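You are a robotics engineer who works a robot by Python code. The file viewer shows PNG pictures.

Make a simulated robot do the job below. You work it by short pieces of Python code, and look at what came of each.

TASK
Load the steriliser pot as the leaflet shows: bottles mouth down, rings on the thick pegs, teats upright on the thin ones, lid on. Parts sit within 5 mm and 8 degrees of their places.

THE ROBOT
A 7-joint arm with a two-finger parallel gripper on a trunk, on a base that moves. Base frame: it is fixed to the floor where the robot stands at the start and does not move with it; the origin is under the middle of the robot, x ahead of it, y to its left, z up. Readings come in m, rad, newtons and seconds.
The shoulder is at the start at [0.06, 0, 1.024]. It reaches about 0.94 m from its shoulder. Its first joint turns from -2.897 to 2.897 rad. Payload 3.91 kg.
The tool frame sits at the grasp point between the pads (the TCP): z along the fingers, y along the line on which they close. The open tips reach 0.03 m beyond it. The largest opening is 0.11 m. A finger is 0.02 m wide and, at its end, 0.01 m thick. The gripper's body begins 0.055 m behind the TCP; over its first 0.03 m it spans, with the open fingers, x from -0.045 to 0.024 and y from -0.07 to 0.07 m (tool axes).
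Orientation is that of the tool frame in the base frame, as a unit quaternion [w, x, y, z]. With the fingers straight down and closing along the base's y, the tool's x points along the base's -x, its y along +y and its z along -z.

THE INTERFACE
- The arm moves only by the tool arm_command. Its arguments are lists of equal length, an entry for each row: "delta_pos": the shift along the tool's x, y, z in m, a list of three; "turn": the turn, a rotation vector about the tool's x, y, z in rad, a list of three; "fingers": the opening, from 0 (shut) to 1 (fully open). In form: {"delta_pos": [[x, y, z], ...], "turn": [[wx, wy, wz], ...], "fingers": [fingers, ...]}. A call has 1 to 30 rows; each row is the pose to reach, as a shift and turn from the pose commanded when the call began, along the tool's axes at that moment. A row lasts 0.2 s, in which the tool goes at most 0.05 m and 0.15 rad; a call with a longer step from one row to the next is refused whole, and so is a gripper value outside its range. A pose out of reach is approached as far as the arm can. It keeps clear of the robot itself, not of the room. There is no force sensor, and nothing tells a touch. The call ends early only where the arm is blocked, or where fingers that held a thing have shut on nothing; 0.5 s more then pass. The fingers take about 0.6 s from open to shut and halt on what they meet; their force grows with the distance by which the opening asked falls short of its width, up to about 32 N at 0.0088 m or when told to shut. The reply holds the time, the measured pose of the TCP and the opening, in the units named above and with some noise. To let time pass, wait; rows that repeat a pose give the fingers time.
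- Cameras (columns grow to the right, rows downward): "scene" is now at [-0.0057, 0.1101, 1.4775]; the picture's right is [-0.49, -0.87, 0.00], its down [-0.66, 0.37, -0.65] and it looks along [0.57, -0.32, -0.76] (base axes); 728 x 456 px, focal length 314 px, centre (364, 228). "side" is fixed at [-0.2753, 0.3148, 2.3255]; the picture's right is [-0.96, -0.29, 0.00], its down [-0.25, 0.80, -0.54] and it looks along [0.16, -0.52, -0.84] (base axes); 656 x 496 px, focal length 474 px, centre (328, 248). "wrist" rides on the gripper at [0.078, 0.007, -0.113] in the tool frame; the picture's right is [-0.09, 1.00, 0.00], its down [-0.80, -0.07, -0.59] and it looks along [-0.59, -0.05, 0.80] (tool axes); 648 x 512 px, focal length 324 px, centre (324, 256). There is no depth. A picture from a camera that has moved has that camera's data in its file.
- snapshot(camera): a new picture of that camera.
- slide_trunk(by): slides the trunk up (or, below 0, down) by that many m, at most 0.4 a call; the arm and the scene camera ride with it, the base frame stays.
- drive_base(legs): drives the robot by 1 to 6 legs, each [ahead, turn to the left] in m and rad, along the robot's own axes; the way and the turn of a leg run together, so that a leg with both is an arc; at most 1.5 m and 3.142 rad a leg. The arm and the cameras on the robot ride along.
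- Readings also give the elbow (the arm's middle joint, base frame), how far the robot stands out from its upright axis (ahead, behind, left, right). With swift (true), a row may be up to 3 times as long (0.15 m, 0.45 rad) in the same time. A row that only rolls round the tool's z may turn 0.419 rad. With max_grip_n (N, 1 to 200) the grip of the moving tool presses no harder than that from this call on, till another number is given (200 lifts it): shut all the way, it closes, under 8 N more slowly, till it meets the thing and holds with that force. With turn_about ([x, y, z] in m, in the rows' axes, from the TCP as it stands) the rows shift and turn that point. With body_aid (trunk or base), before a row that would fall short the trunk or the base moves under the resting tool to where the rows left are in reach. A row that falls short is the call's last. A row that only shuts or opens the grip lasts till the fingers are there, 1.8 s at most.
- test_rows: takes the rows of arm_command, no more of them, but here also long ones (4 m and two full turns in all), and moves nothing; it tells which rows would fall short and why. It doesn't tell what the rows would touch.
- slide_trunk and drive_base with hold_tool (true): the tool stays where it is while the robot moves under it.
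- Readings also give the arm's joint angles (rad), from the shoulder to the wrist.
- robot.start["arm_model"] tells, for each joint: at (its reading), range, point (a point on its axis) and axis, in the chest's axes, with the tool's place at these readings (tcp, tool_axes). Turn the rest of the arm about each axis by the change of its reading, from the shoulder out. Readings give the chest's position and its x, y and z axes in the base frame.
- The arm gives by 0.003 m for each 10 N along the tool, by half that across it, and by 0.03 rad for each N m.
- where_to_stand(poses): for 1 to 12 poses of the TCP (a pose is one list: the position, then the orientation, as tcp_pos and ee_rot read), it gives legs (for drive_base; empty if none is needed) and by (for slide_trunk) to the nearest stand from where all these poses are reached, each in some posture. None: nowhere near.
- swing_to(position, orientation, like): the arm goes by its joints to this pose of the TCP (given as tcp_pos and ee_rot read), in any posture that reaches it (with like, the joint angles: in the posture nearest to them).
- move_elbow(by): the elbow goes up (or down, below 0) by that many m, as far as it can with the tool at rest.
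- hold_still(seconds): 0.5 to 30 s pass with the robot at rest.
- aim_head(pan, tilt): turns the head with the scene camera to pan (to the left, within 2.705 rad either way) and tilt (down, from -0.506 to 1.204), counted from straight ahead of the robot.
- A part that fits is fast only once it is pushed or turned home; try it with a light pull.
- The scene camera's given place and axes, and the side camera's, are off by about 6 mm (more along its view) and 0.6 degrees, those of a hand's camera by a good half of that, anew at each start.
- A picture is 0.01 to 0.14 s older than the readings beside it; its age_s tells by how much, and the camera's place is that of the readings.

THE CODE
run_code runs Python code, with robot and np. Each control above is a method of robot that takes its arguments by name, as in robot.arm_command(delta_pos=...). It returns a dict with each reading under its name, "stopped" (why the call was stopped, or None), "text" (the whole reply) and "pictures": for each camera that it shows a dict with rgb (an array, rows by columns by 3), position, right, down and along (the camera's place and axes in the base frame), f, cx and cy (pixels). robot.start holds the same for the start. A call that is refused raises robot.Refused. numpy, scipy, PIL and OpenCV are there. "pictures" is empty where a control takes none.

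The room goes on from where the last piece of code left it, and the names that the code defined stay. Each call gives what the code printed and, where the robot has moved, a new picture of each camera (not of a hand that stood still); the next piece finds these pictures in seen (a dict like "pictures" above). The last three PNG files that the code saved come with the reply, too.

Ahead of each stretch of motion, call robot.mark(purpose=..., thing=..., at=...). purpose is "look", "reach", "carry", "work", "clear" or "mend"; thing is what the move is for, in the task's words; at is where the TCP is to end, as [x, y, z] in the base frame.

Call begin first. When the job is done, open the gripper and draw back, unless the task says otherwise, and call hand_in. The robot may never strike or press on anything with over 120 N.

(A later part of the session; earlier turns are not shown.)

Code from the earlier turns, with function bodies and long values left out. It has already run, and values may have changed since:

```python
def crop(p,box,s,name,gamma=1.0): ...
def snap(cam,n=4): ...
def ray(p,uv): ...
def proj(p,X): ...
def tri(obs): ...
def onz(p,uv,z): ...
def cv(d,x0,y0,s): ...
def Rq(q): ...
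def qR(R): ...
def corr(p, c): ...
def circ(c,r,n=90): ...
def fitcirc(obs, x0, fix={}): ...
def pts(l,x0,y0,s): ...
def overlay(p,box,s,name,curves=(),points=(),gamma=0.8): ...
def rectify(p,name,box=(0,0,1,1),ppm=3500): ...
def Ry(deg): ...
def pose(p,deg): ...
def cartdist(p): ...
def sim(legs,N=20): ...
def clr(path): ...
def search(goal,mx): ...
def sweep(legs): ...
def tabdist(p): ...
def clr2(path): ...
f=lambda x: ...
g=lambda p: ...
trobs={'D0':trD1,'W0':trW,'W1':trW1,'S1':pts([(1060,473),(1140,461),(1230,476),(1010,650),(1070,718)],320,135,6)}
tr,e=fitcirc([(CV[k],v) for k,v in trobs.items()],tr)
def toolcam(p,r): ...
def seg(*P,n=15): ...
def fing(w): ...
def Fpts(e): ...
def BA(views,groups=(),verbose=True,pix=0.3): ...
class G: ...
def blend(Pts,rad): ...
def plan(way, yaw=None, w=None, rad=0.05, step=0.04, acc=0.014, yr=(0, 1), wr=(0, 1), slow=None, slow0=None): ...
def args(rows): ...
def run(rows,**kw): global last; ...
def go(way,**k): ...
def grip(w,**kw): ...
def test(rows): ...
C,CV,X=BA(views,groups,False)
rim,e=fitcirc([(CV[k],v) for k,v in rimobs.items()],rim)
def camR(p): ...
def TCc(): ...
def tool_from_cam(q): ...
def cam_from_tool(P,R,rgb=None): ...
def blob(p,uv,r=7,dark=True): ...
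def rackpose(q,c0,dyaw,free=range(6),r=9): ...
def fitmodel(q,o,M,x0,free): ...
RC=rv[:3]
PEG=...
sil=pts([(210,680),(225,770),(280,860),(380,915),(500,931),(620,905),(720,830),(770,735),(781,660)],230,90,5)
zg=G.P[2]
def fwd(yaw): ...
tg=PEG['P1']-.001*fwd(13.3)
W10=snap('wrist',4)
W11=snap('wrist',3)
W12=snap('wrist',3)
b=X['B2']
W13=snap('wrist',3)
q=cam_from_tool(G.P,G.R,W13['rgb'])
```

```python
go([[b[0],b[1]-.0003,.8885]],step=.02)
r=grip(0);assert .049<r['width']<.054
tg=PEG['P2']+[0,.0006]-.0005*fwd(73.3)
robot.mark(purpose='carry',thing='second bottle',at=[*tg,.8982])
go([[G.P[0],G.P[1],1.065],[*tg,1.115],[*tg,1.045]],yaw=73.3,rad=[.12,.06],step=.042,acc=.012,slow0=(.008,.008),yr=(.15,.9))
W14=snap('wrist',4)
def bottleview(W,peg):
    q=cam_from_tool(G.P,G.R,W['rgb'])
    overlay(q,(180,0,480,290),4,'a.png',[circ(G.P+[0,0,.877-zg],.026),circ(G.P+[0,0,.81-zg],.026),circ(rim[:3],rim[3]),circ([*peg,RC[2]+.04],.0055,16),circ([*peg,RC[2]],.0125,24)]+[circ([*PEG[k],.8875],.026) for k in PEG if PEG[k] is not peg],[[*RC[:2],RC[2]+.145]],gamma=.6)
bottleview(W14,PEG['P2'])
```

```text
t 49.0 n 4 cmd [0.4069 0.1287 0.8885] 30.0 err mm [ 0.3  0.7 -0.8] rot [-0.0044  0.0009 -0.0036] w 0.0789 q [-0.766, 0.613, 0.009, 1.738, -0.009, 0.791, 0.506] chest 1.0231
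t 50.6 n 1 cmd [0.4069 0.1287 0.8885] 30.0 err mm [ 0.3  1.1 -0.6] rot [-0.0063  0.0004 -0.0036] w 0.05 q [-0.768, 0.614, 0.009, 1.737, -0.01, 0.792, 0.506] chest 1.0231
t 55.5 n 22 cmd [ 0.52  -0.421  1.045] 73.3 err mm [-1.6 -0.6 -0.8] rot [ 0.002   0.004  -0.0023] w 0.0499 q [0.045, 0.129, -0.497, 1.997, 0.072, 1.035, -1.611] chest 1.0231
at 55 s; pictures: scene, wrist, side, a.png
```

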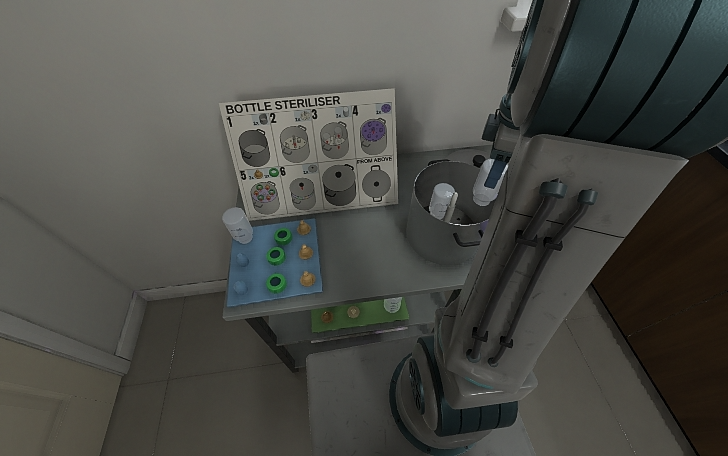

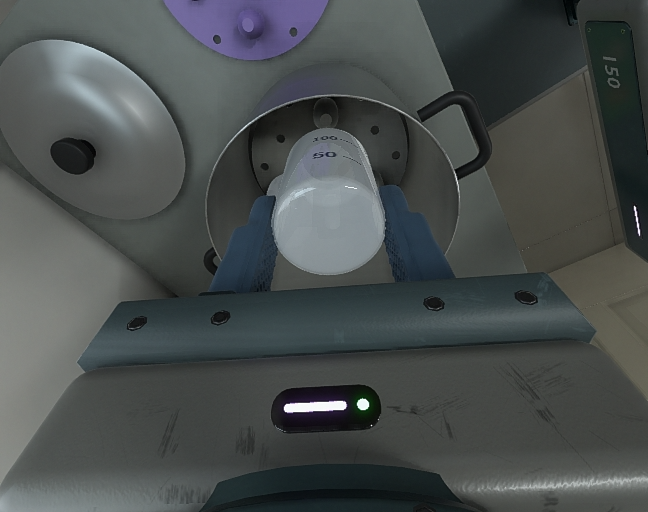

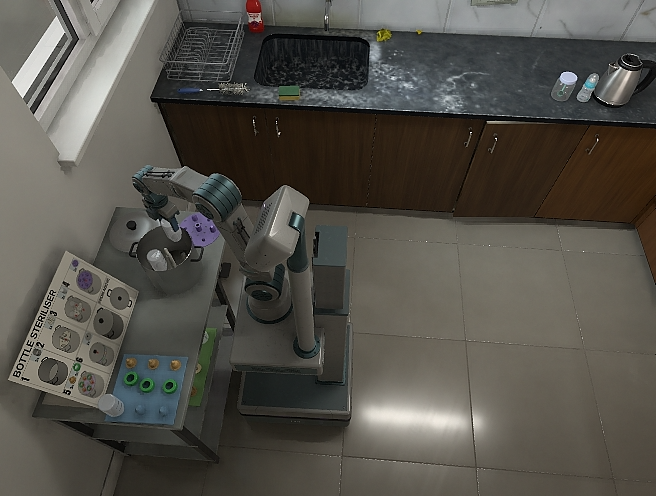

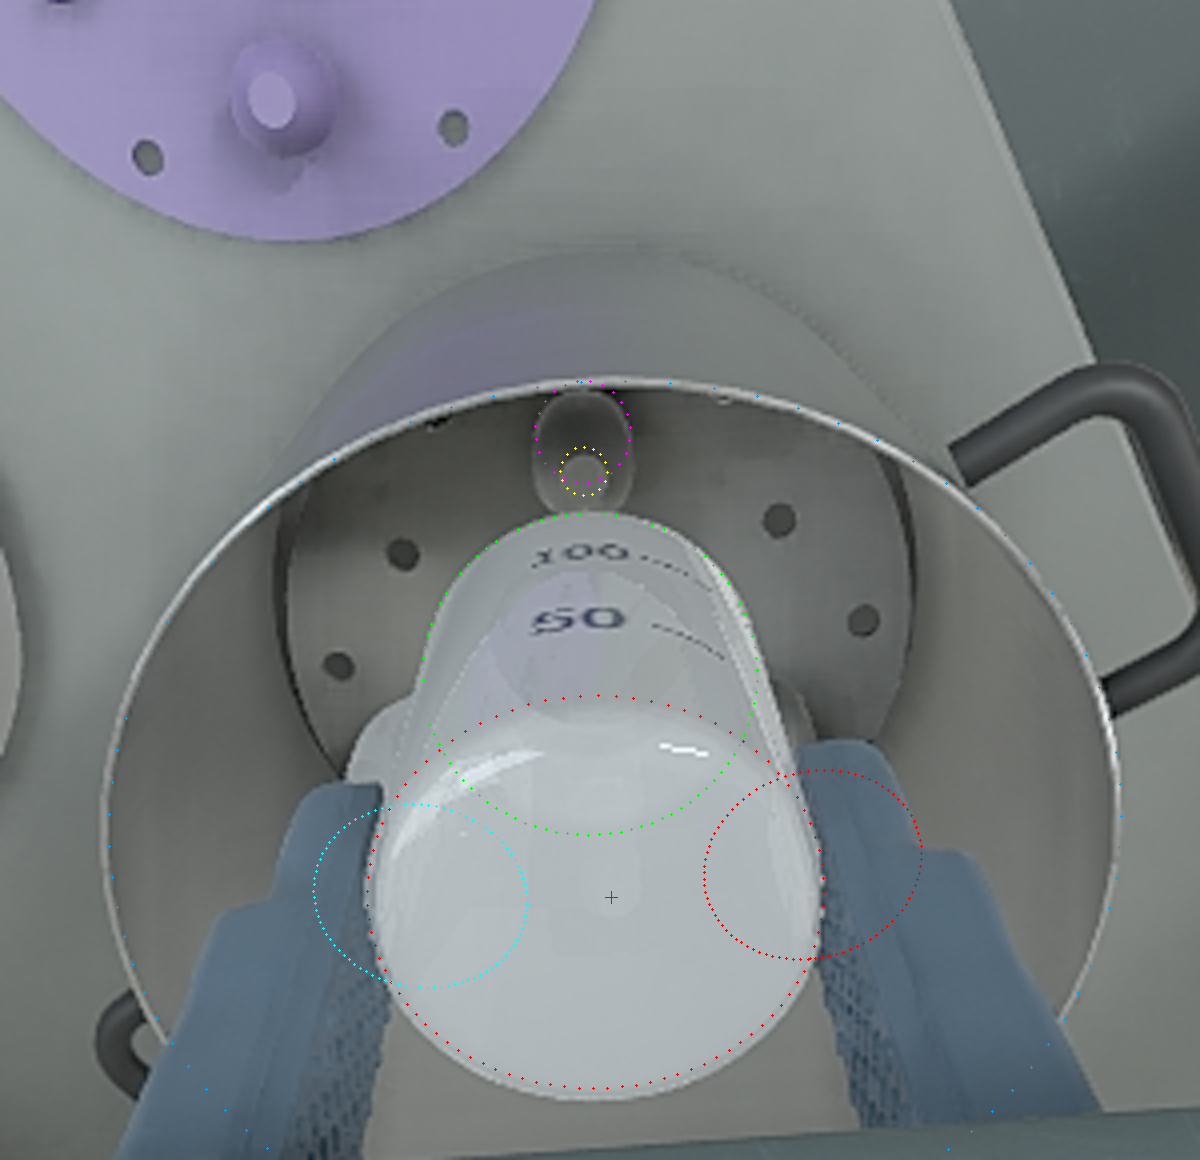

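```python
tg=tg+.0007*fwd(73.3)
go([[*tg,.8982]],step=.025,slow=(.05,.009))
W15=snap('wrist',3);bottleview(W15,PEG['P2'])
```

```text
t 58.1 n 11 cmd [ 0.5202 -0.4203  0.8982] 73.3 err mm [ 0.1 -0.4  0. ] rot [ 0.002   0.004  -0.0039] w 0.0499 q [0.105, 0.393, -0.464, 2.168, 0.29, 0.642, -1.806] chest 1.0232
at 58 s; pictures: scene, wrist, side, a.png
```

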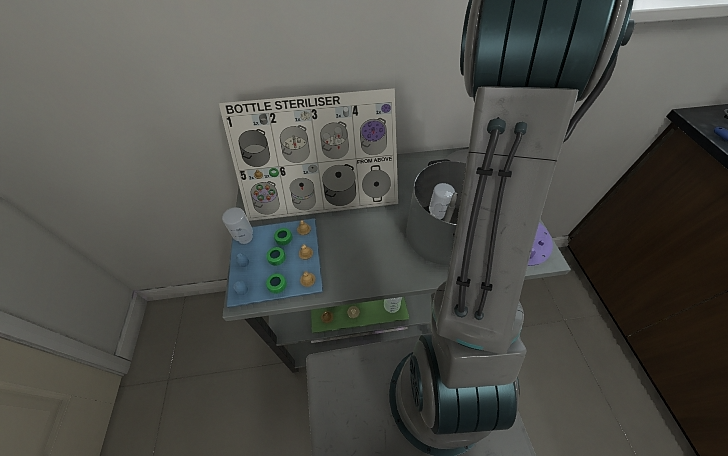

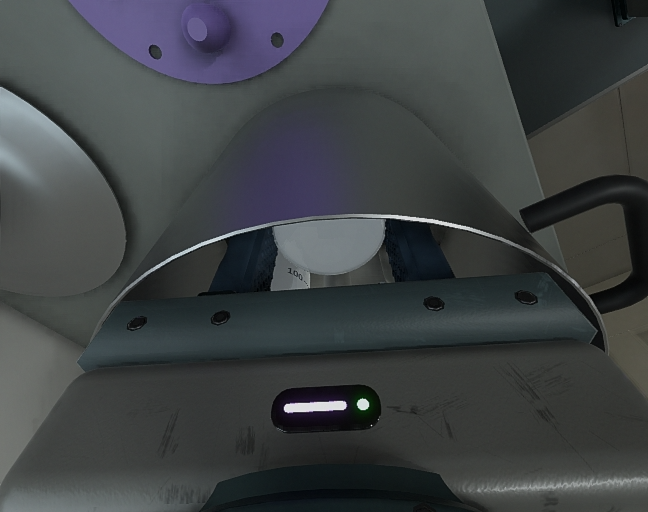

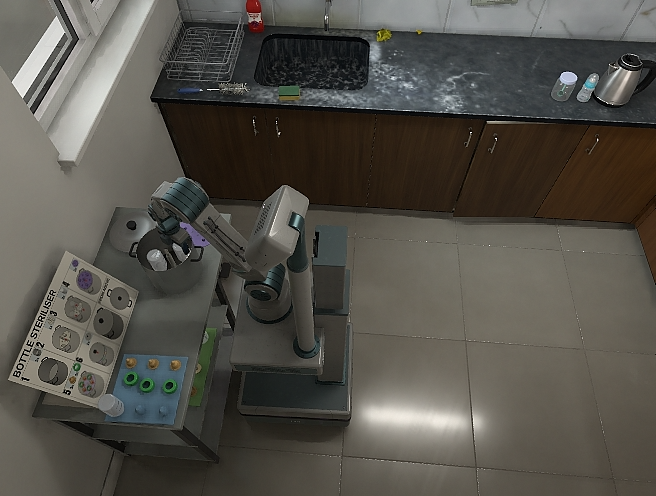

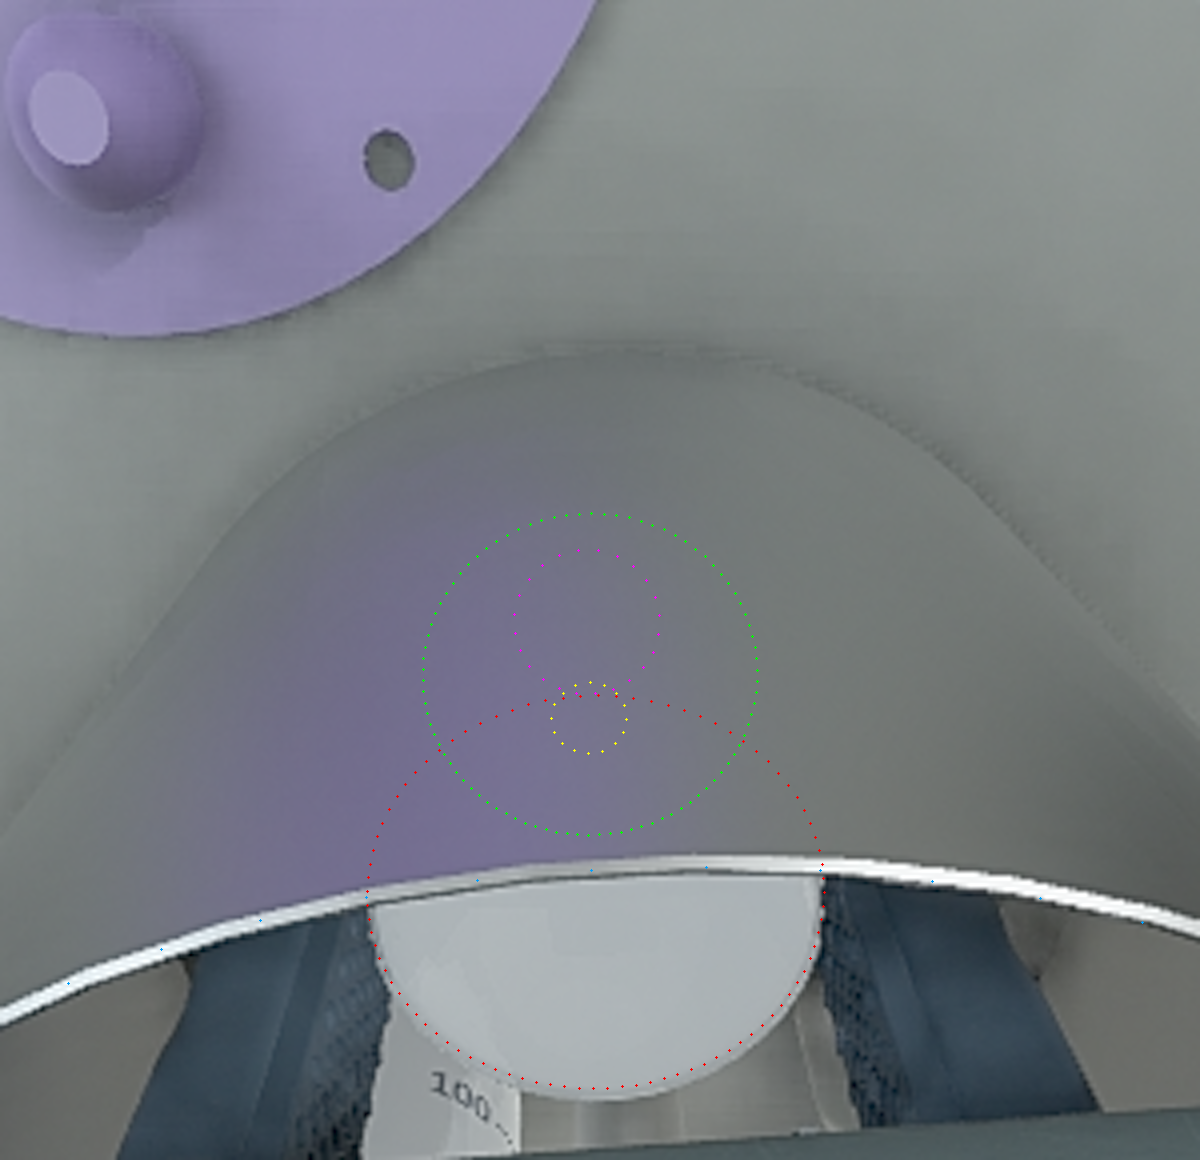

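```python
robot.mark(purpose='clear',thing='second bottle',at=[*tg,1.0])
grip(.066)
W16=snap('wrist',2)
q=cam_from_tool(G.P,G.R,W16['rgb'])
overlay(q,(230,180,430,300),4,'b.png',[circ(G.P+[0,0,.877-zg],.026)],gamma=.6)
b=X['B1']
robot.mark(purpose='reach',thing='third bottle',at=[b[0],b[1],.8885])
go([[G.P[0],G.P[1],1.04],[b[0],b[1],1.0],[b[0],b[1],.935]],yaw=12,w=.08,rad=[.05,.065],wr=(.3,.75),yr=(.17,.92),step=.045)
W17=snap('wrist',3);W17c=(G.P,G.R)
q=cam_from_tool(G.P,G.R,W17['rgb'])
overlay(q,(0,0,420,300),3,'a.png',[circ(X[k]-[0,0,.001],.026) for k in('B1',)],[X[k] for k in 'R1 R2 R3 T1 T2 T3'.split()])
```

```text
t 58.7 n 1 cmd [ 0.5202 -0.4203  0.8982] 73.3 err mm [ 0.1 -0.4  0. ] rot [ 0.002   0.004  -0.0039] w 0.0659 q [0.105, 0.393, -0.464, 2.168, 0.29, 0.642, -1.806] chest 1.0232
t 63.2 n 20 cmd [0.4794 0.1477 0.935 ] 12.0 err mm [ 0.5 -1.2 -0.5] rot [ 0.0018  0.0022 -0.0031] w 0.0796 q [-0.843, 0.684, -0.243, 1.471, 0.182, 1.009, 0.595] chest 1.0236
at 63 s; pictures: scene, wrist, side, b.png, a.png
```

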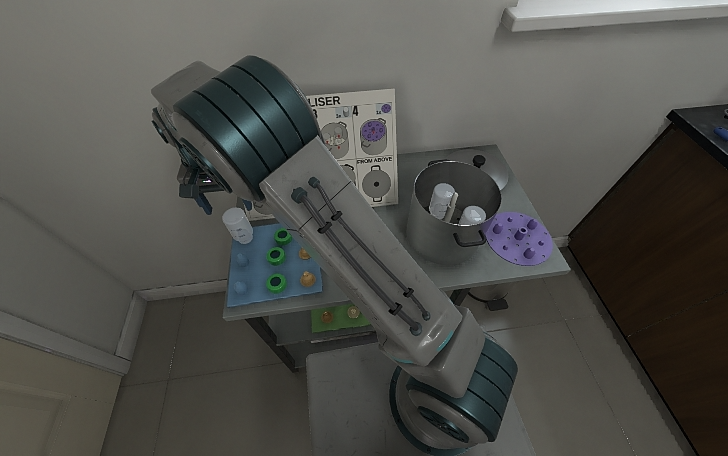

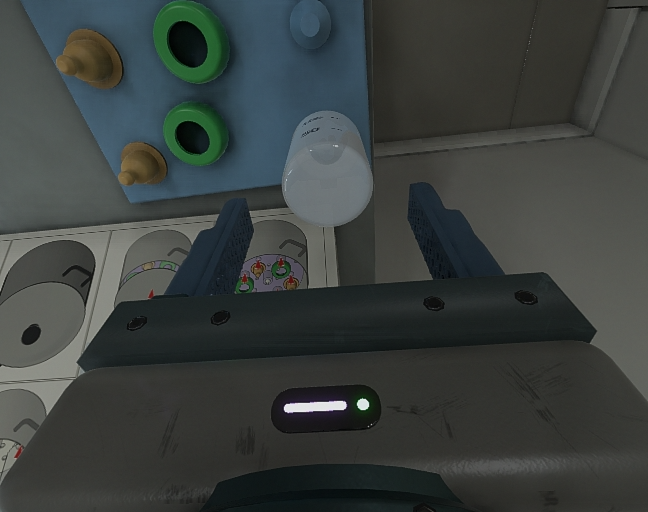

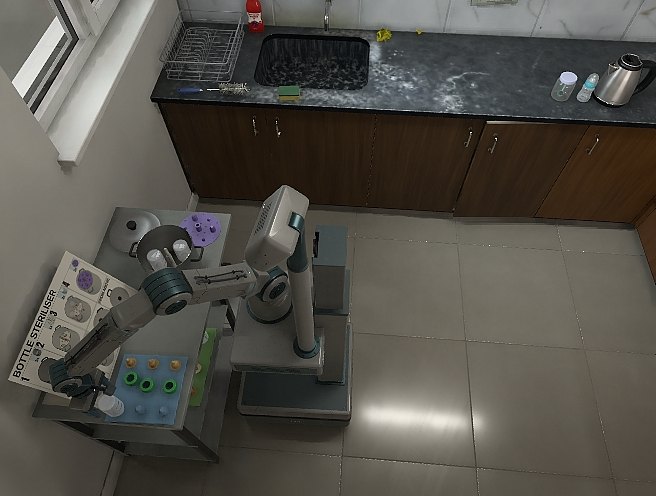

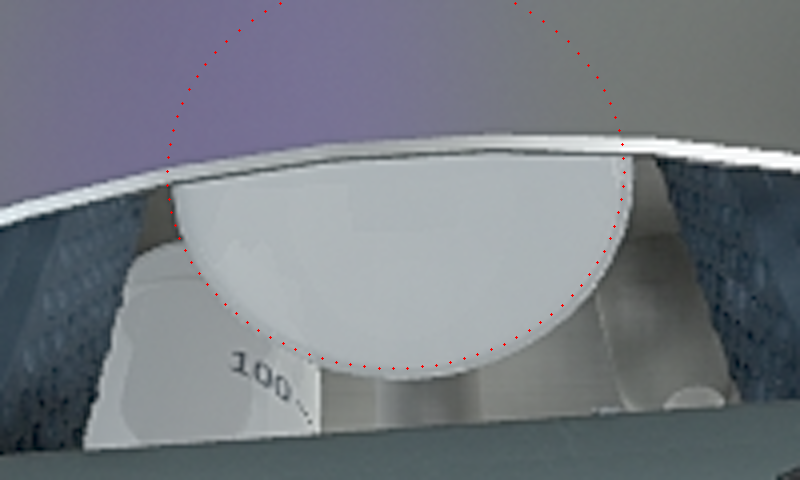

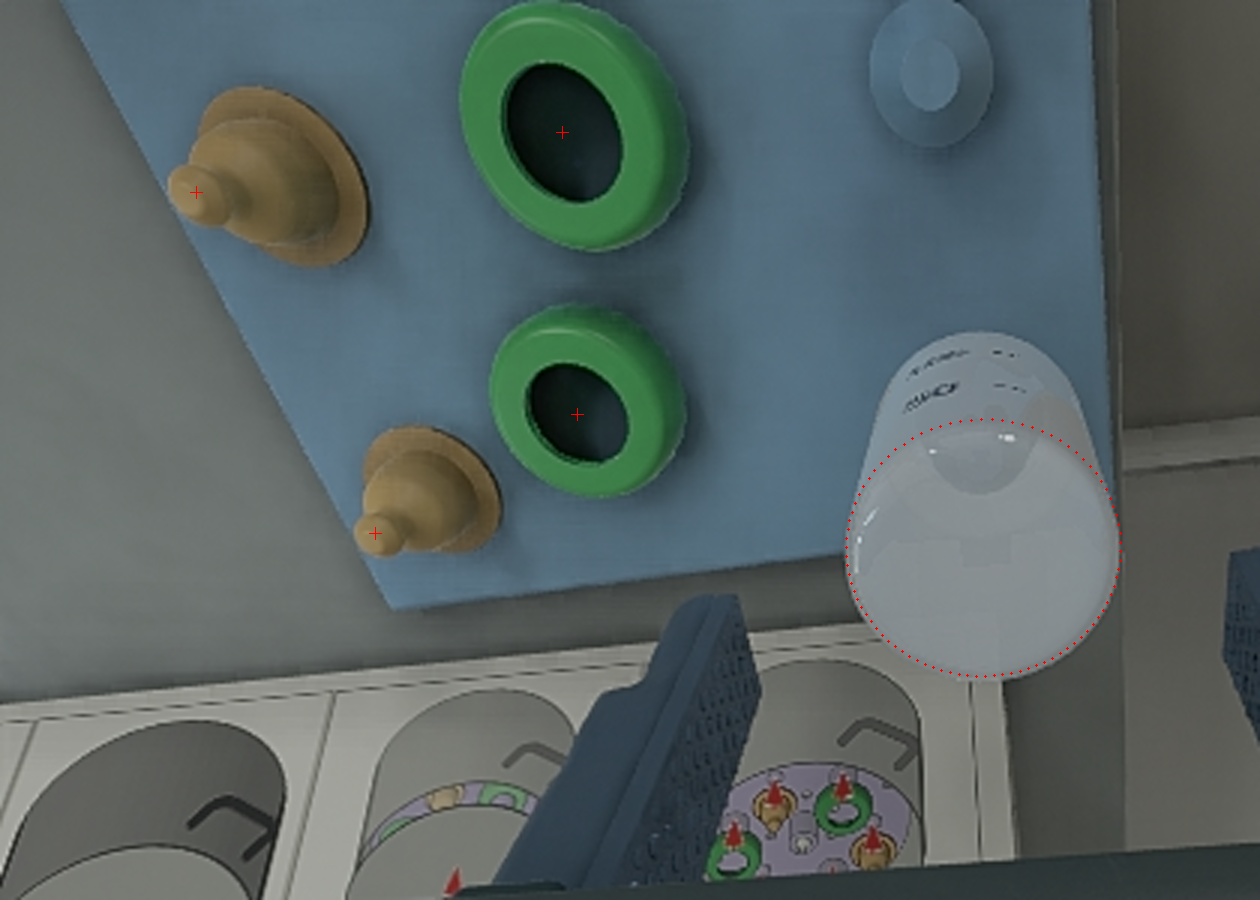

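```python
go([[b[0]+.0008,b[1]+.0002,.8885]],step=.02)
r=grip(0);assert .048<r['width']<.054
tg=PEG['P3']+[.0003,.0006]-.0003*fwd(-46.7)
robot.mark(purpose='carry',thing='third bottle',at=[*tg,.8982])
go([[G.P[0],G.P[1],1.07],[*tg,1.115],[*tg,1.045]],yaw=-46.7,rad=[.12,.05],step=.042,acc=.012,slow0=(.008,.008),yr=(.15,.9))
W18=snap('wrist',4);bottleview(W18,PEG['P3'])
```

```text
t 64.4 n 4 cmd [0.4802 0.1479 0.8885] 12.0 err mm [ 0.4 -0.6 -0.3] rot [ 0.0018  0.0022 -0.0012] w 0.0796 q [-0.831, 0.749, -0.225, 1.503, 0.194, 0.915, 0.585] chest 1.0236
t 66.1 n 1 cmd [0.4802 0.1479 0.8885] 12.0 err mm [ 0.5 -0.1  0.8] rot [-0.0004  0.004  -0.0012] w 0.0507 q [-0.831, 0.749, -0.225, 1.499, 0.194, 0.918, 0.585] chest 1.0235
t 70.6 n 20 cmd [ 0.4982 -0.3276  1.045 ] -46.7 err mm [ 0.4 -0.8 -0.6] rot [-0.0037  0.0016 -0.0013] w 0.0506 q [-0.401, 0.037, -0.688, 2.101, 0.024, 1.012, 0.763] chest 1.0236
at 71 s; pictures: scene, wrist, side, a.png
```

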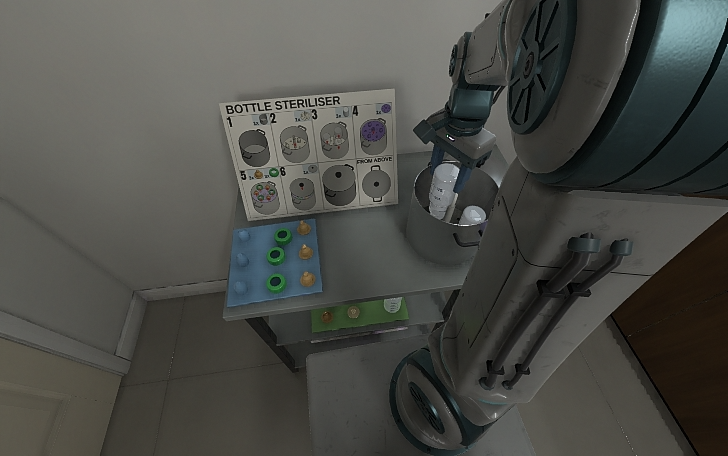

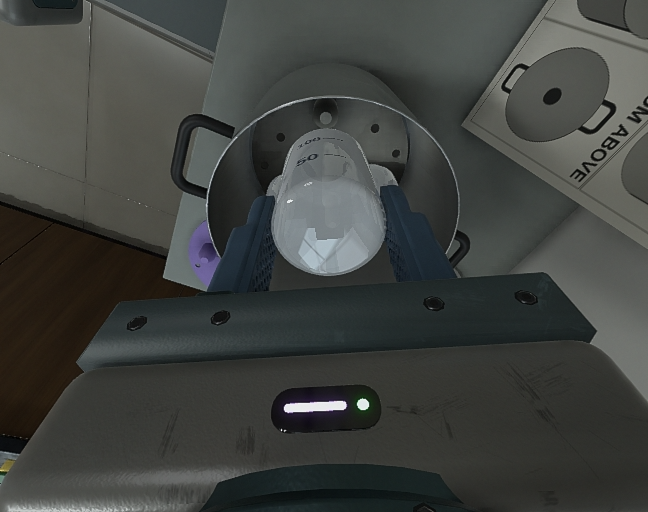

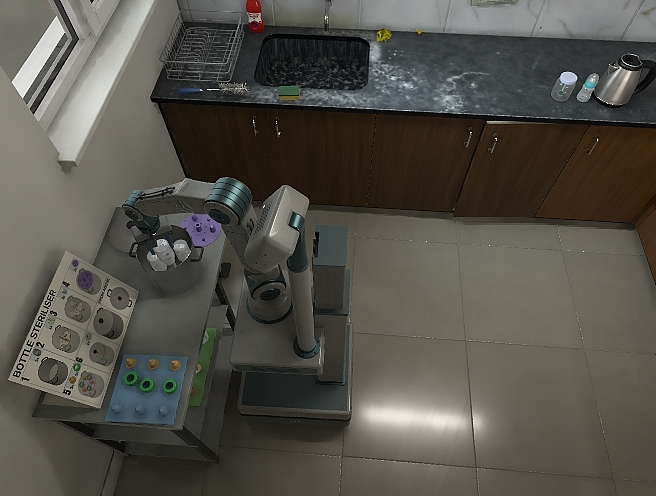

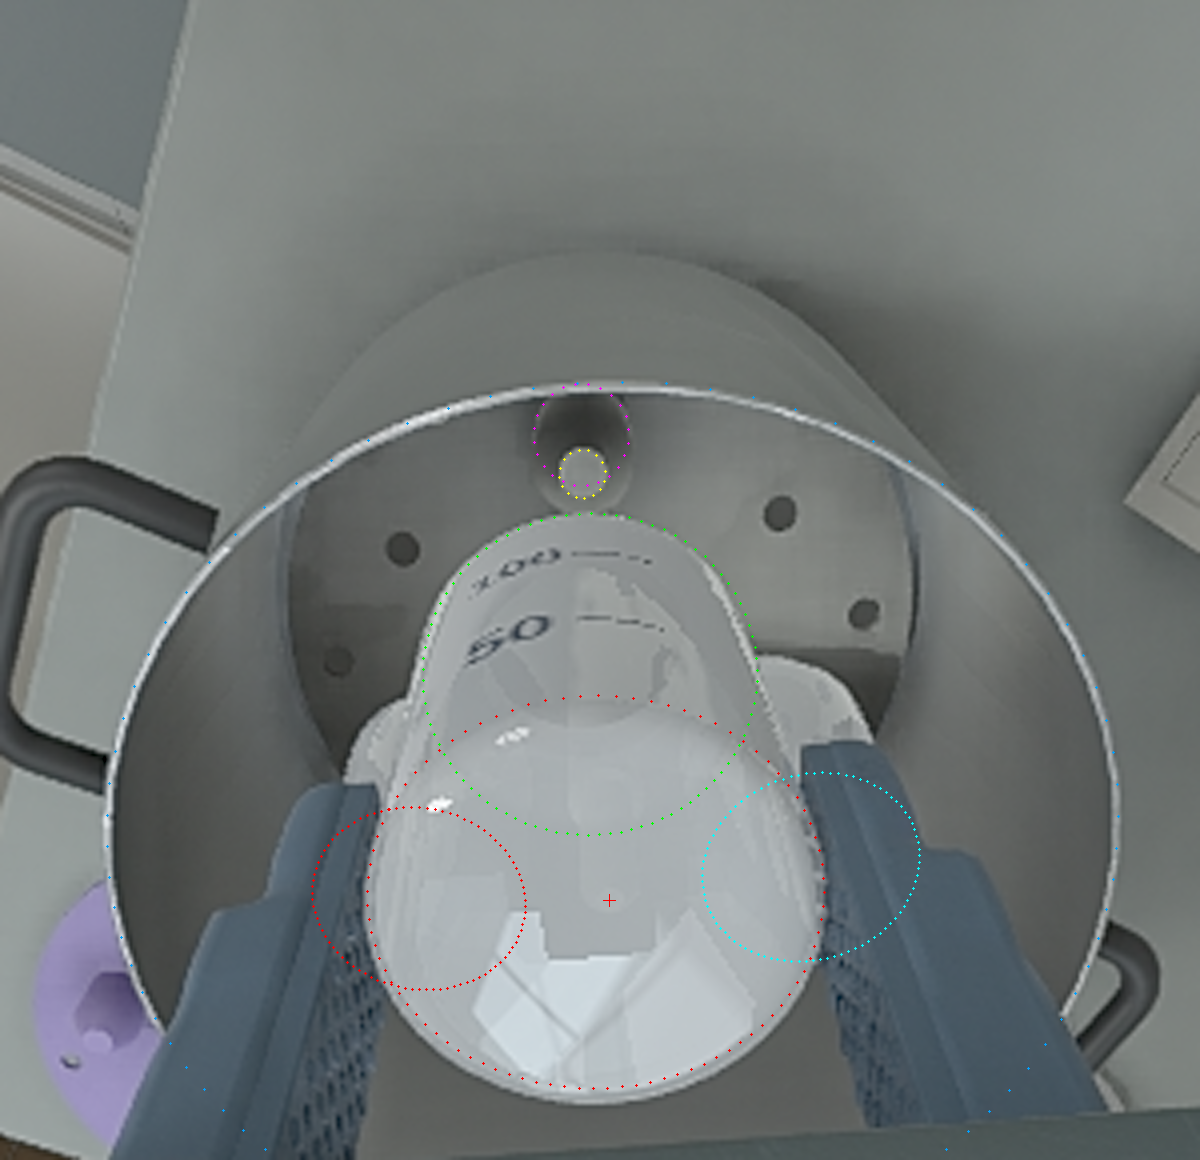

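```python
tg=tg+.0004*fwd(43.3)
go([[*tg,.8982]],step=.025,slow=(.05,.009))
W19=snap('wrist',3)
q=cam_from_tool(G.P,G.R,W19['rgb'])
overlay(q,(230,180,430,300),4,'b.png',[circ(G.P+[0,0,.877-zg],.026)],gamma=.6)
for k in 'K1 K2 K3 N1 N2 N3'.split():d=X[k]-X['hub'];print(k,X[k],np.hypot(*d[:2]),np.degrees(np.arctan2(d[1],d[0])))
print(fitcirc([(CV['W2'],pts([(70,380),(110,180),(250,55),(430,21),(650,80),(880,240),(1030,460),(1076,660),(900,1045),(700,1106),(480,1055),(270,900),(130,680)],90,0,7))]+[(CV[k],v) for k,v in trobs.items()],tr))
h=X['hub']
overlay(CV['W2'],(90,0,250,165),7,'c.png',[circ(h,.012,30),circ(h,.007,30),circ([*h[:2],.781],.012,30),circ([*X['K3'][:2],.781],.012,30),circ([*X['N2'][:2],.781],.006,20)])
```

```text
t 73.1 n 11 cmd [ 0.4985 -0.3273  0.8982] -46.7 err mm [ 0.4 -1.2 -0.6] rot [-0.0037  0.0016  0.0006] w 0.0506 q [-0.311, 0.354, -0.66, 2.281, 0.375, 0.609, 0.431] chest 1.0231
K1 [ 0.4858 -0.5794  0.8072] 0.05586284374461042 -167.2823183584727
K2 [ 0.5787 -0.6084  0.8071] 0.05636583085556146 -47.02738084523191
K3 [ 0.5574 -0.5137  0.807 ] 0.05612409407664548 72.23131372338868
N1 [ 0.5241 -0.6211  0.789 ] 0.056350126043196426 -106.68734828196969
N2 [ 0.5023 -0.5259  0.789 ] 0.05603087468356901 132.68783808088273
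N3 [ 0.5955 -0.5552  0.7889] 0.056494489633441045 12.177225647468246
(array([ 0.5402, -0.5671,  0.7811,  0.0855]), np.float64(0.5839071241806015))
at 73 s; pictures: scene, wrist, side, b.png, c.png
```

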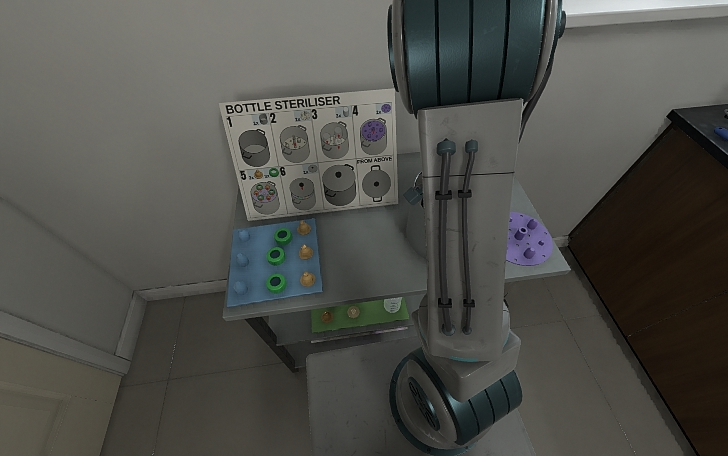

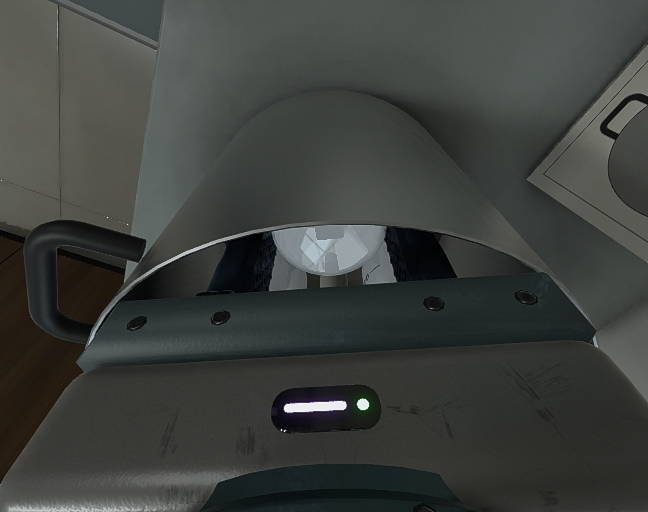

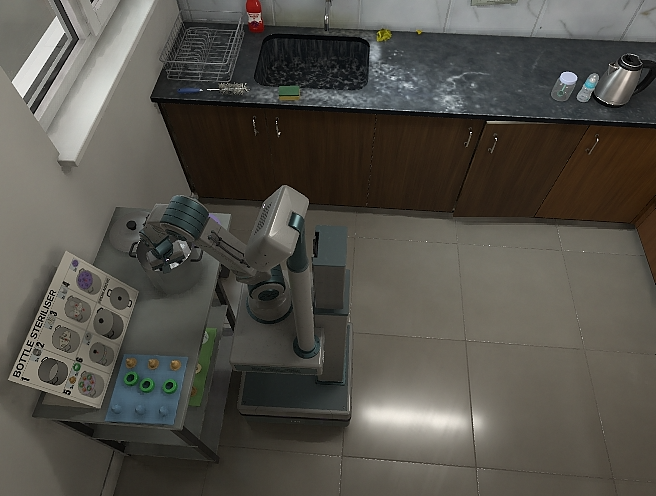

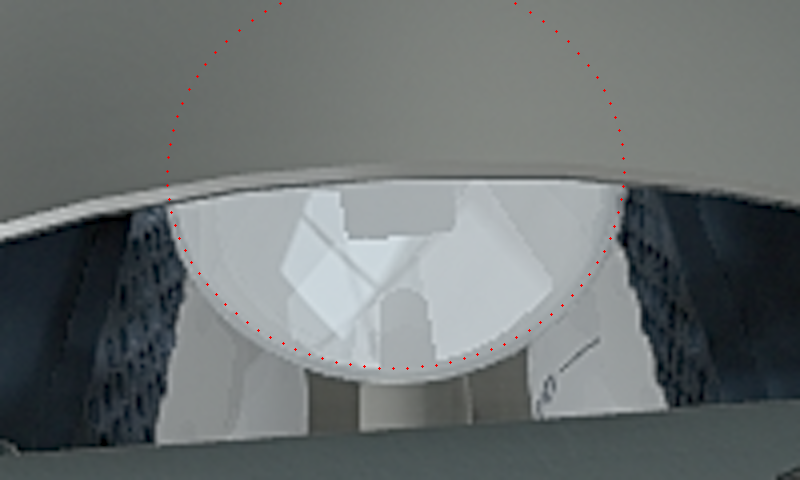

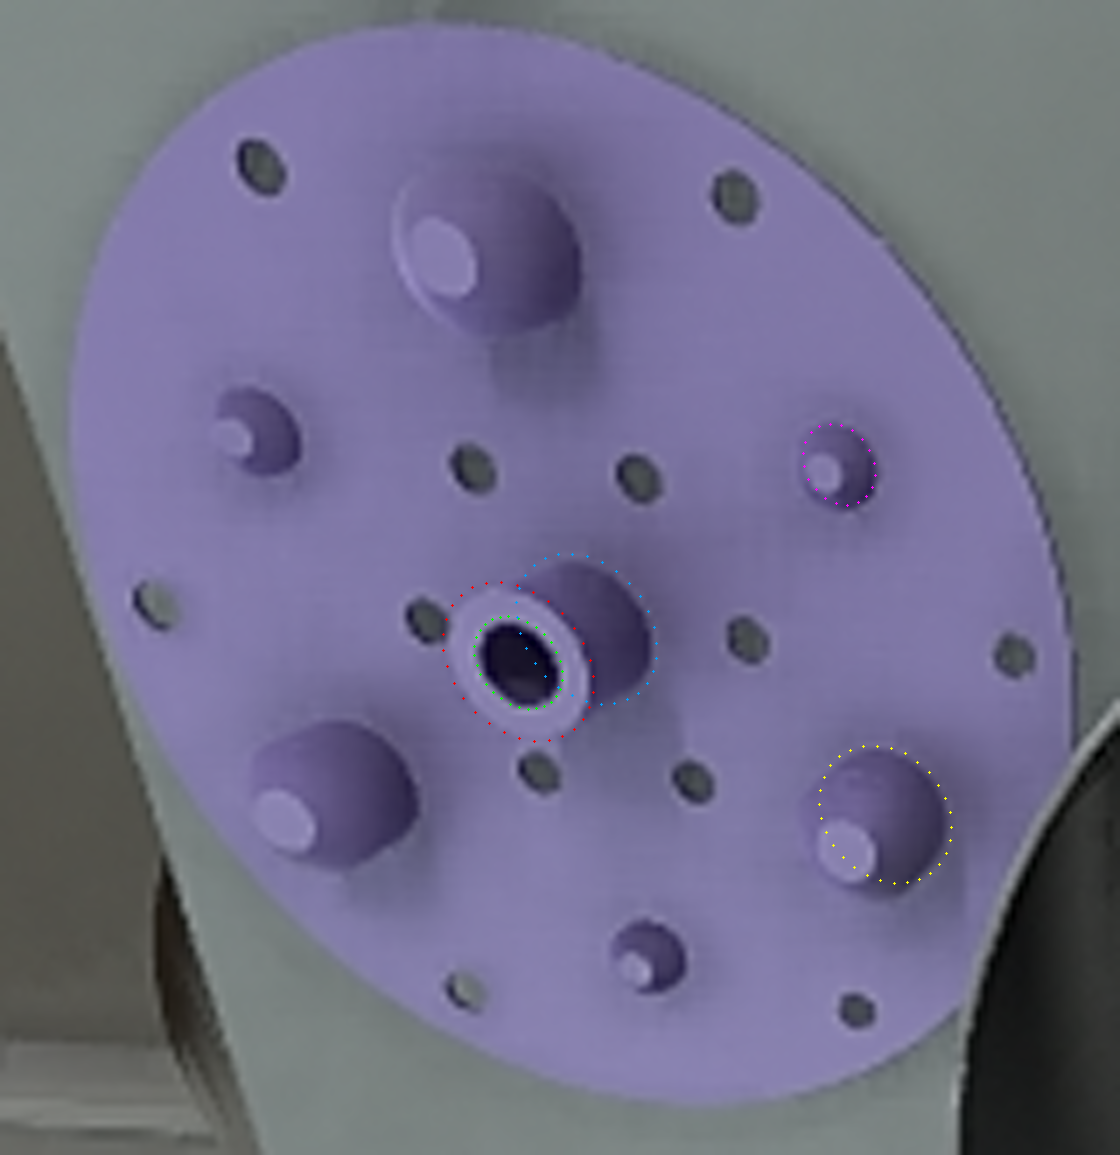

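```python
robot.mark(purpose='clear',thing='third bottle',at=[*tg,1.0])
grip(.066)
robot.mark(purpose='reach',thing='purple tray',at=[h[0],h[1],.816])
go([[G.P[0],G.P[1],1.025],[.512,-.395,1.025]],yaw=-25,rad=.04,yr=(.55,1))
W20=snap('wrist',5);W20c=(G.P,G.R)
q=cam_from_tool(G.P,G.R,W20['rgb'])
overlay(q,(170,0,520,300),4,'a.png',[circ(rim[:3],rim[3])]+[circ([*PEG[k],.8875],.026) for k in PEG],[[*RC[:2],RC[2]+.145]],gamma=.7)
```

```text
t 73.7 n 1 cmd [ 0.4985 -0.3273  0.8982] -46.7 err mm [ 0.2 -1.2 -0.4] rot [-0.0037  0.0016  0.0006] w 0.066 q [-0.311, 0.354, -0.66, 2.281, 0.375, 0.609, 0.431] chest 1.0231
t 75.8 n 8 cmd [ 0.512 -0.395  1.025] -25.0 err mm [-0.2  0.1  1.7] rot [ 0.0004  0.002  -0.0012] w 0.066 q [-0.283, 0.145, -0.791, 2.07, 0.127, 0.976, 0.108] chest 1.0231
at 76 s; pictures: scene, wrist, side, a.png
```

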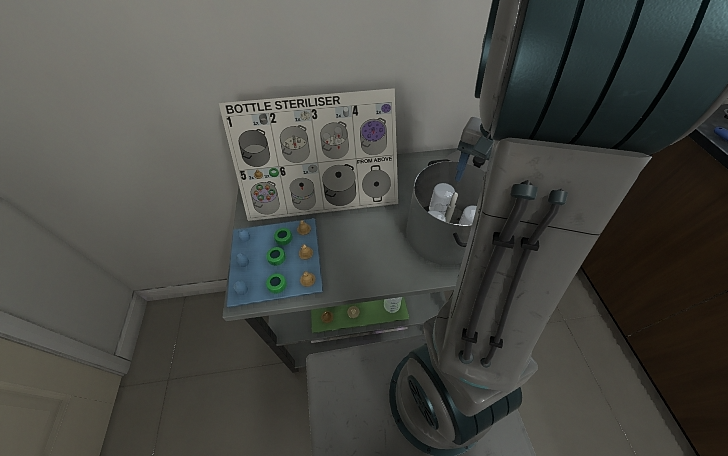

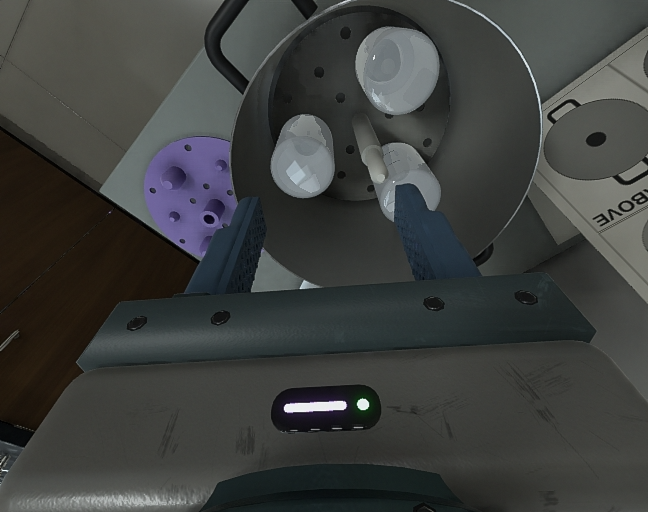

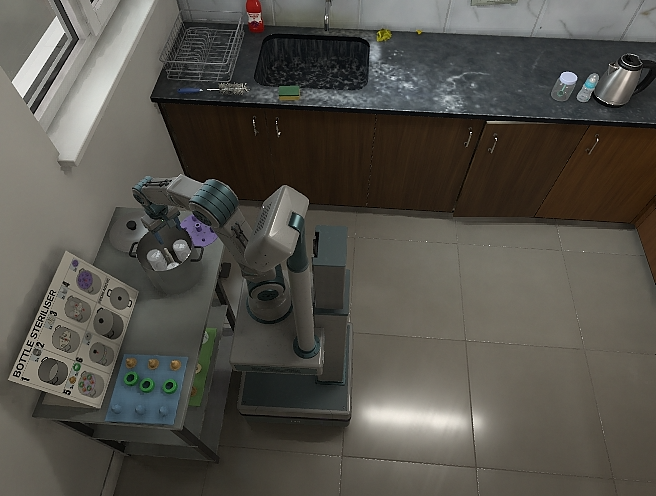

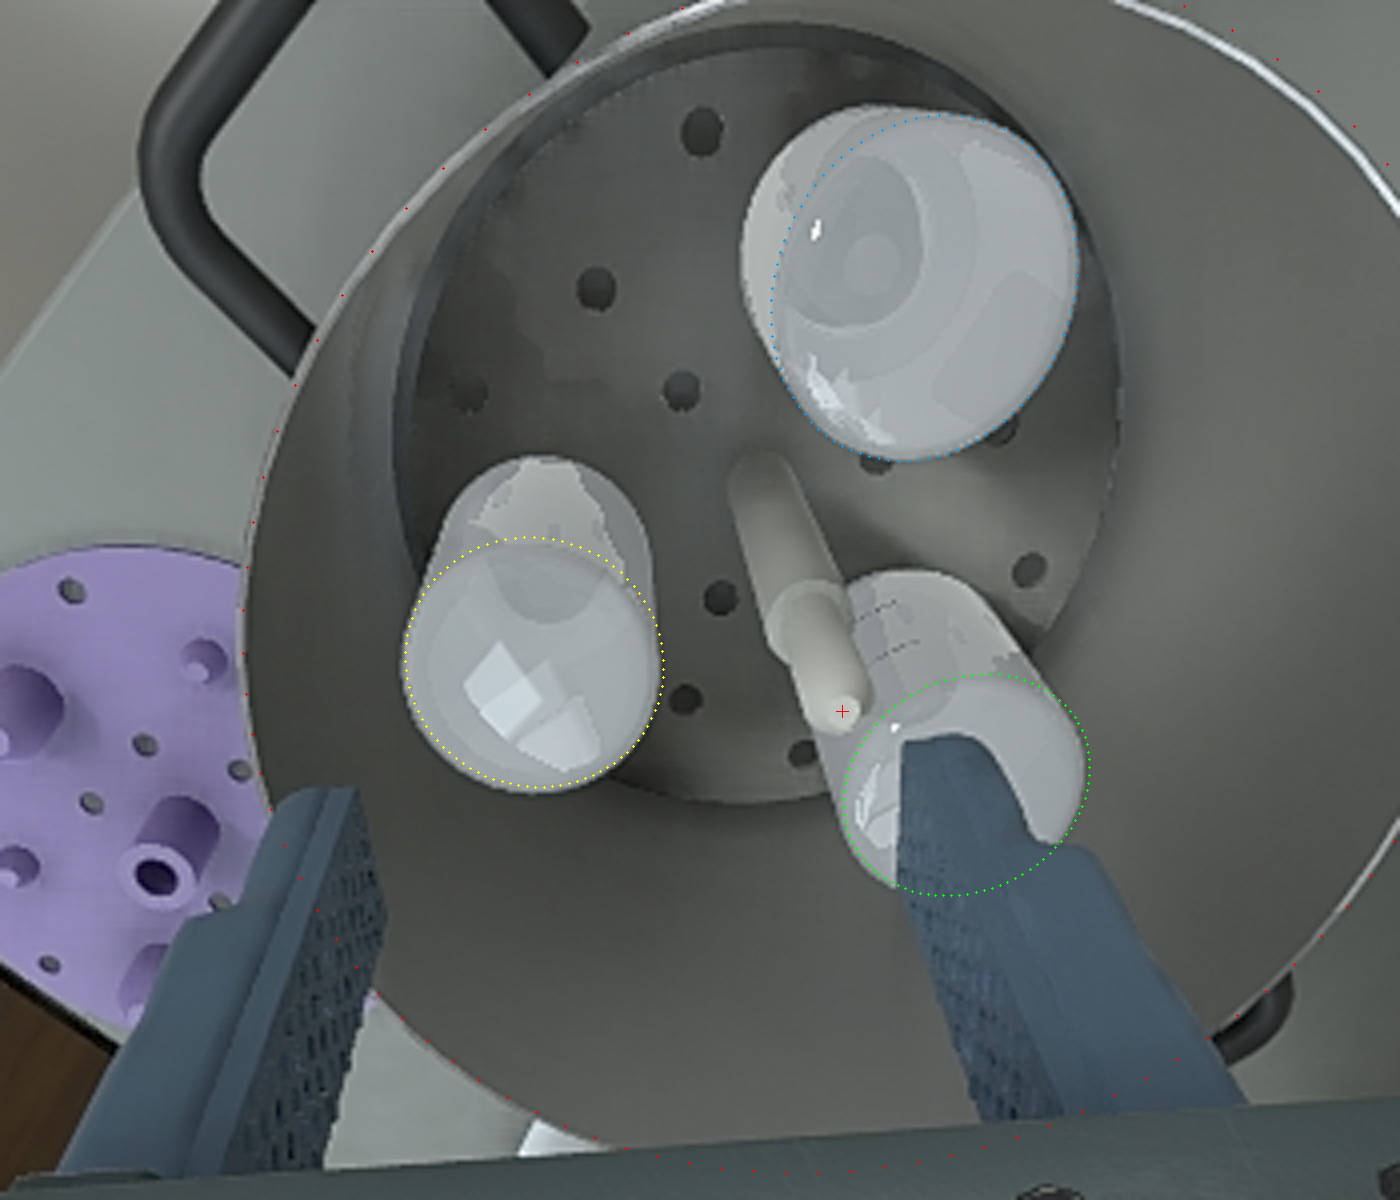

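```python
go([[h[0],h[1],1.025],[h[0],h[1],.862]],yaw=12.7,w=.042,rad=.065,yr=(0,.6),wr=(0,.6))
W21=snap('wrist',4);W21c=(G.P,G.R)
q=cam_from_tool(G.P,G.R,W21['rgb'])
overlay(q,(180,10,480,290),4,'a.png',[circ(h,.011,30),circ([*h[:2],.781],.085)],[X[k] for k in 'hub K1 K2 K3 N1 N2 N3'.split()],gamma=.8)
```

```text
t 78.4 n 11 cmd [ 0.5403 -0.5671  0.862 ] 12.7 err mm [ 1.5 -0.3  0.4] rot [0.0038 0.0024 0.0008] w 0.0438 q [0.358, 0.646, -0.564, 1.925, 0.515, 0.719, -1.206] chest 1.0236
at 78 s; pictures: scene, wrist, side, a.png
```

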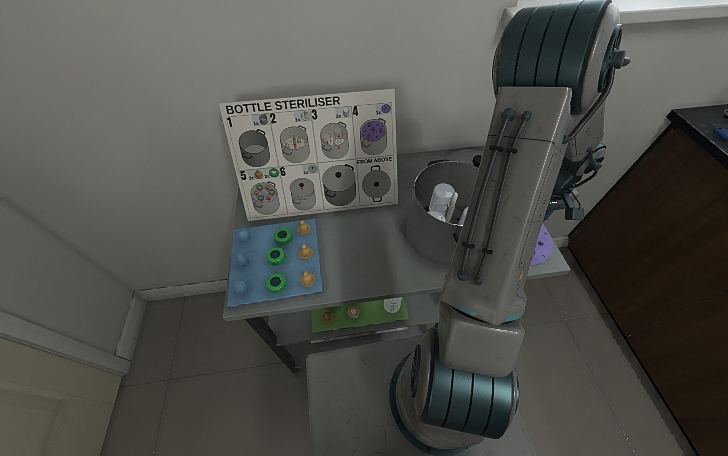

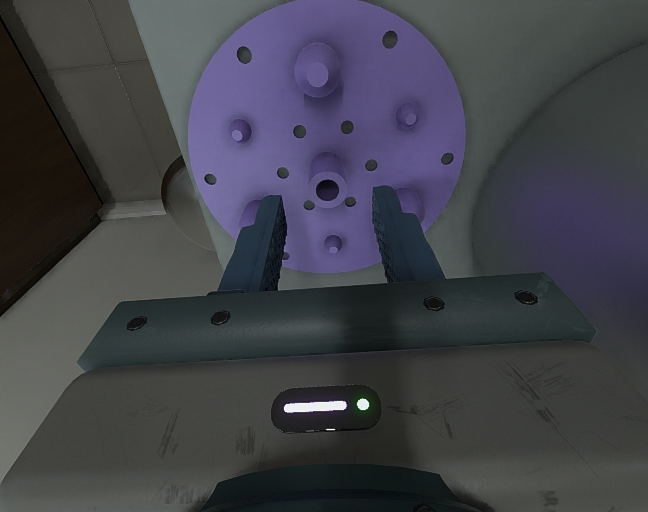

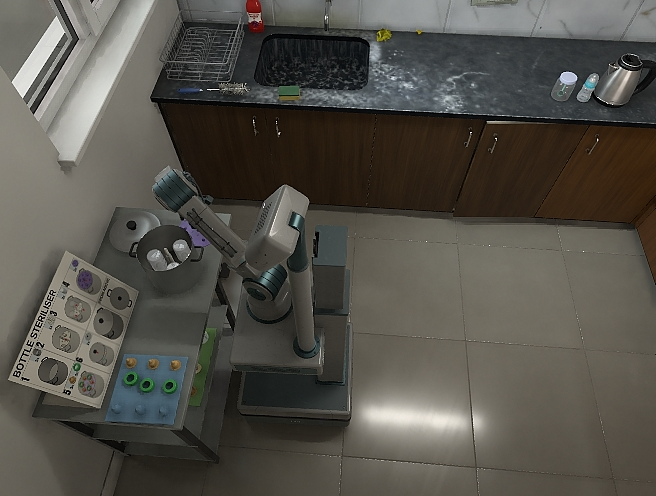

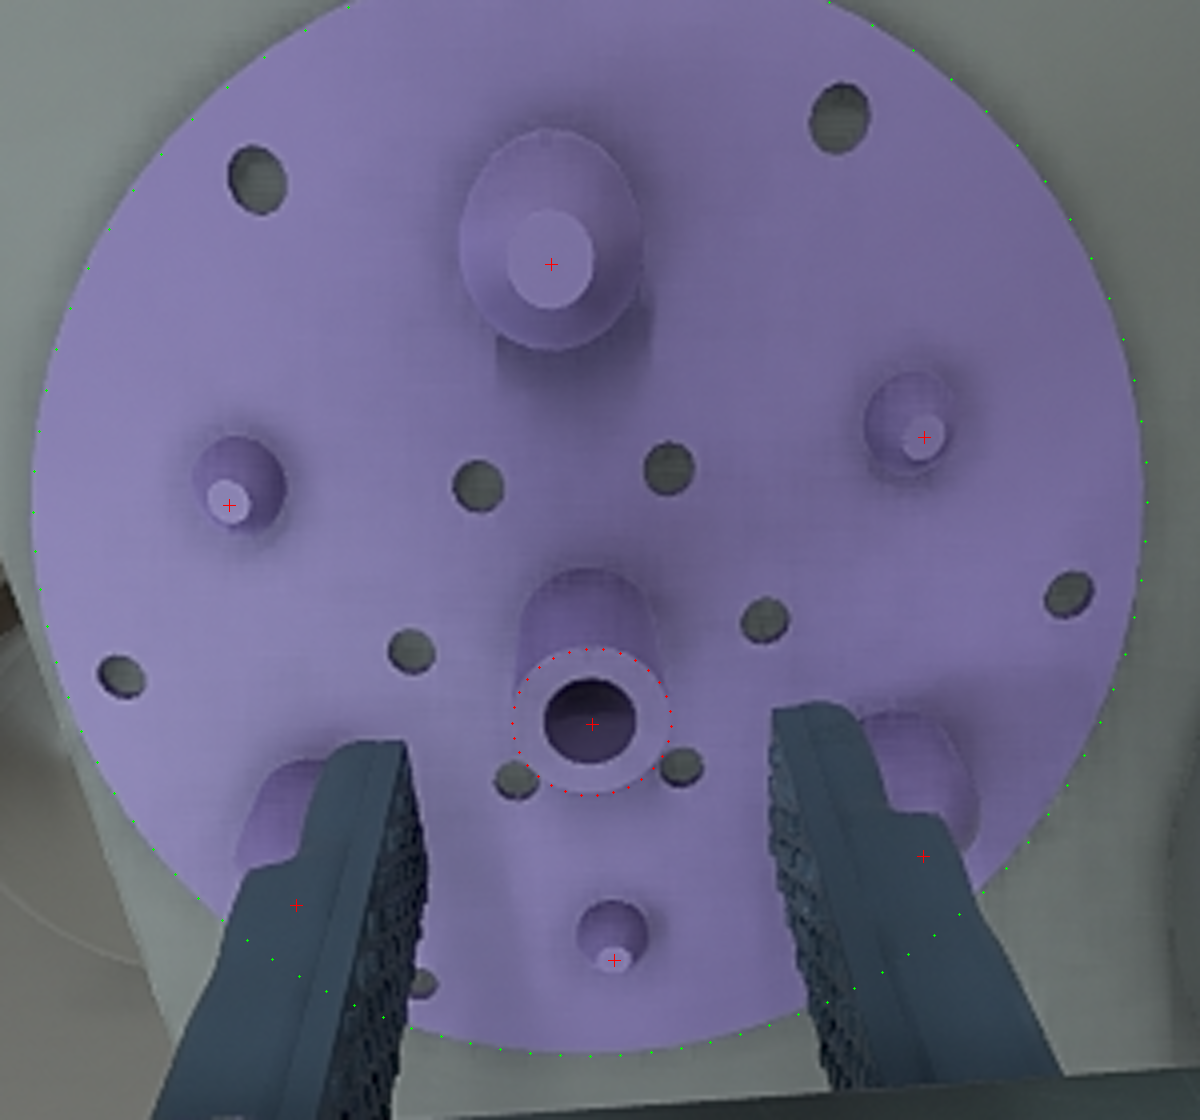

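```python
go([[h[0]-.0004,h[1]-.0003,.817]],step=.02)
r=grip(0,max_grip_n=30);assert .018<r['width']<.024
W22=snap('wrist',2)
tg=RC[:2]+[.0002,.0005]
robot.mark(purpose='carry',thing='purple tray',at=[*tg,.9345])
go([[G.P[0],G.P[1],1.045],[*tg,1.045],[*tg,.992]],yaw=13.3,rad=[.05,.05],step=.035,acc=.01,slow0=(.008,.008),yr=(.3,.9))
W23=snap('wrist',4);W23c=(G.P,G.R)
q=cam_from_tool(G.P,G.R,W23['rgb'])
hh=G.P+[0,0,h[2]-.817]
overlay(q,(80,0,580,310),2.5,'a.png',[circ(hh,.011,30),circ(hh-[0,0,.0306],.085),circ(rim[:3],rim[3])],[hh+X[k]-h for k in 'hub K1 K2 K3 N1 N2 N3'.split()],gamma=.8)
overlay(q,(280,180,380,290),8,'b.png',[circ(hh,.011,30),circ(hh,.0065,30),circ(hh-[0,0,.0306],.011,30)],gamma=.8)
```

```text
t 79.7 n 4 cmd [ 0.5399 -0.5674  0.817 ] 12.7 err mm [-1.   0.1  0. ] rot [0.0038 0.0024 0.0008] w 0.0438 q [0.412, 0.726, -0.494, 1.932, 0.571, 0.628, -1.251] chest 1.0236
t 80.2 n 1 cmd [ 0.5399 -0.5674  0.817 ] 12.7 err mm [ 0.4 -1.7 -0.3] rot [0.0038 0.0024 0.0008] w 0.0213 q [0.412, 0.724, -0.494, 1.932, 0.569, 0.628, -1.25] chest 1.0236
t 84.0 n 17 cmd [ 0.5361 -0.3679  0.992 ] 13.3 err mm [ 0.   1.1 -0.5] rot [ 0.002   0.0002 -0.0015] w 0.0213 q [-0.206, 0.241, -0.648, 2.058, 0.185, 0.899, -0.529] chest 1.0239
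at 84 s; pictures: scene, wrist, side, a.png, b.png
```

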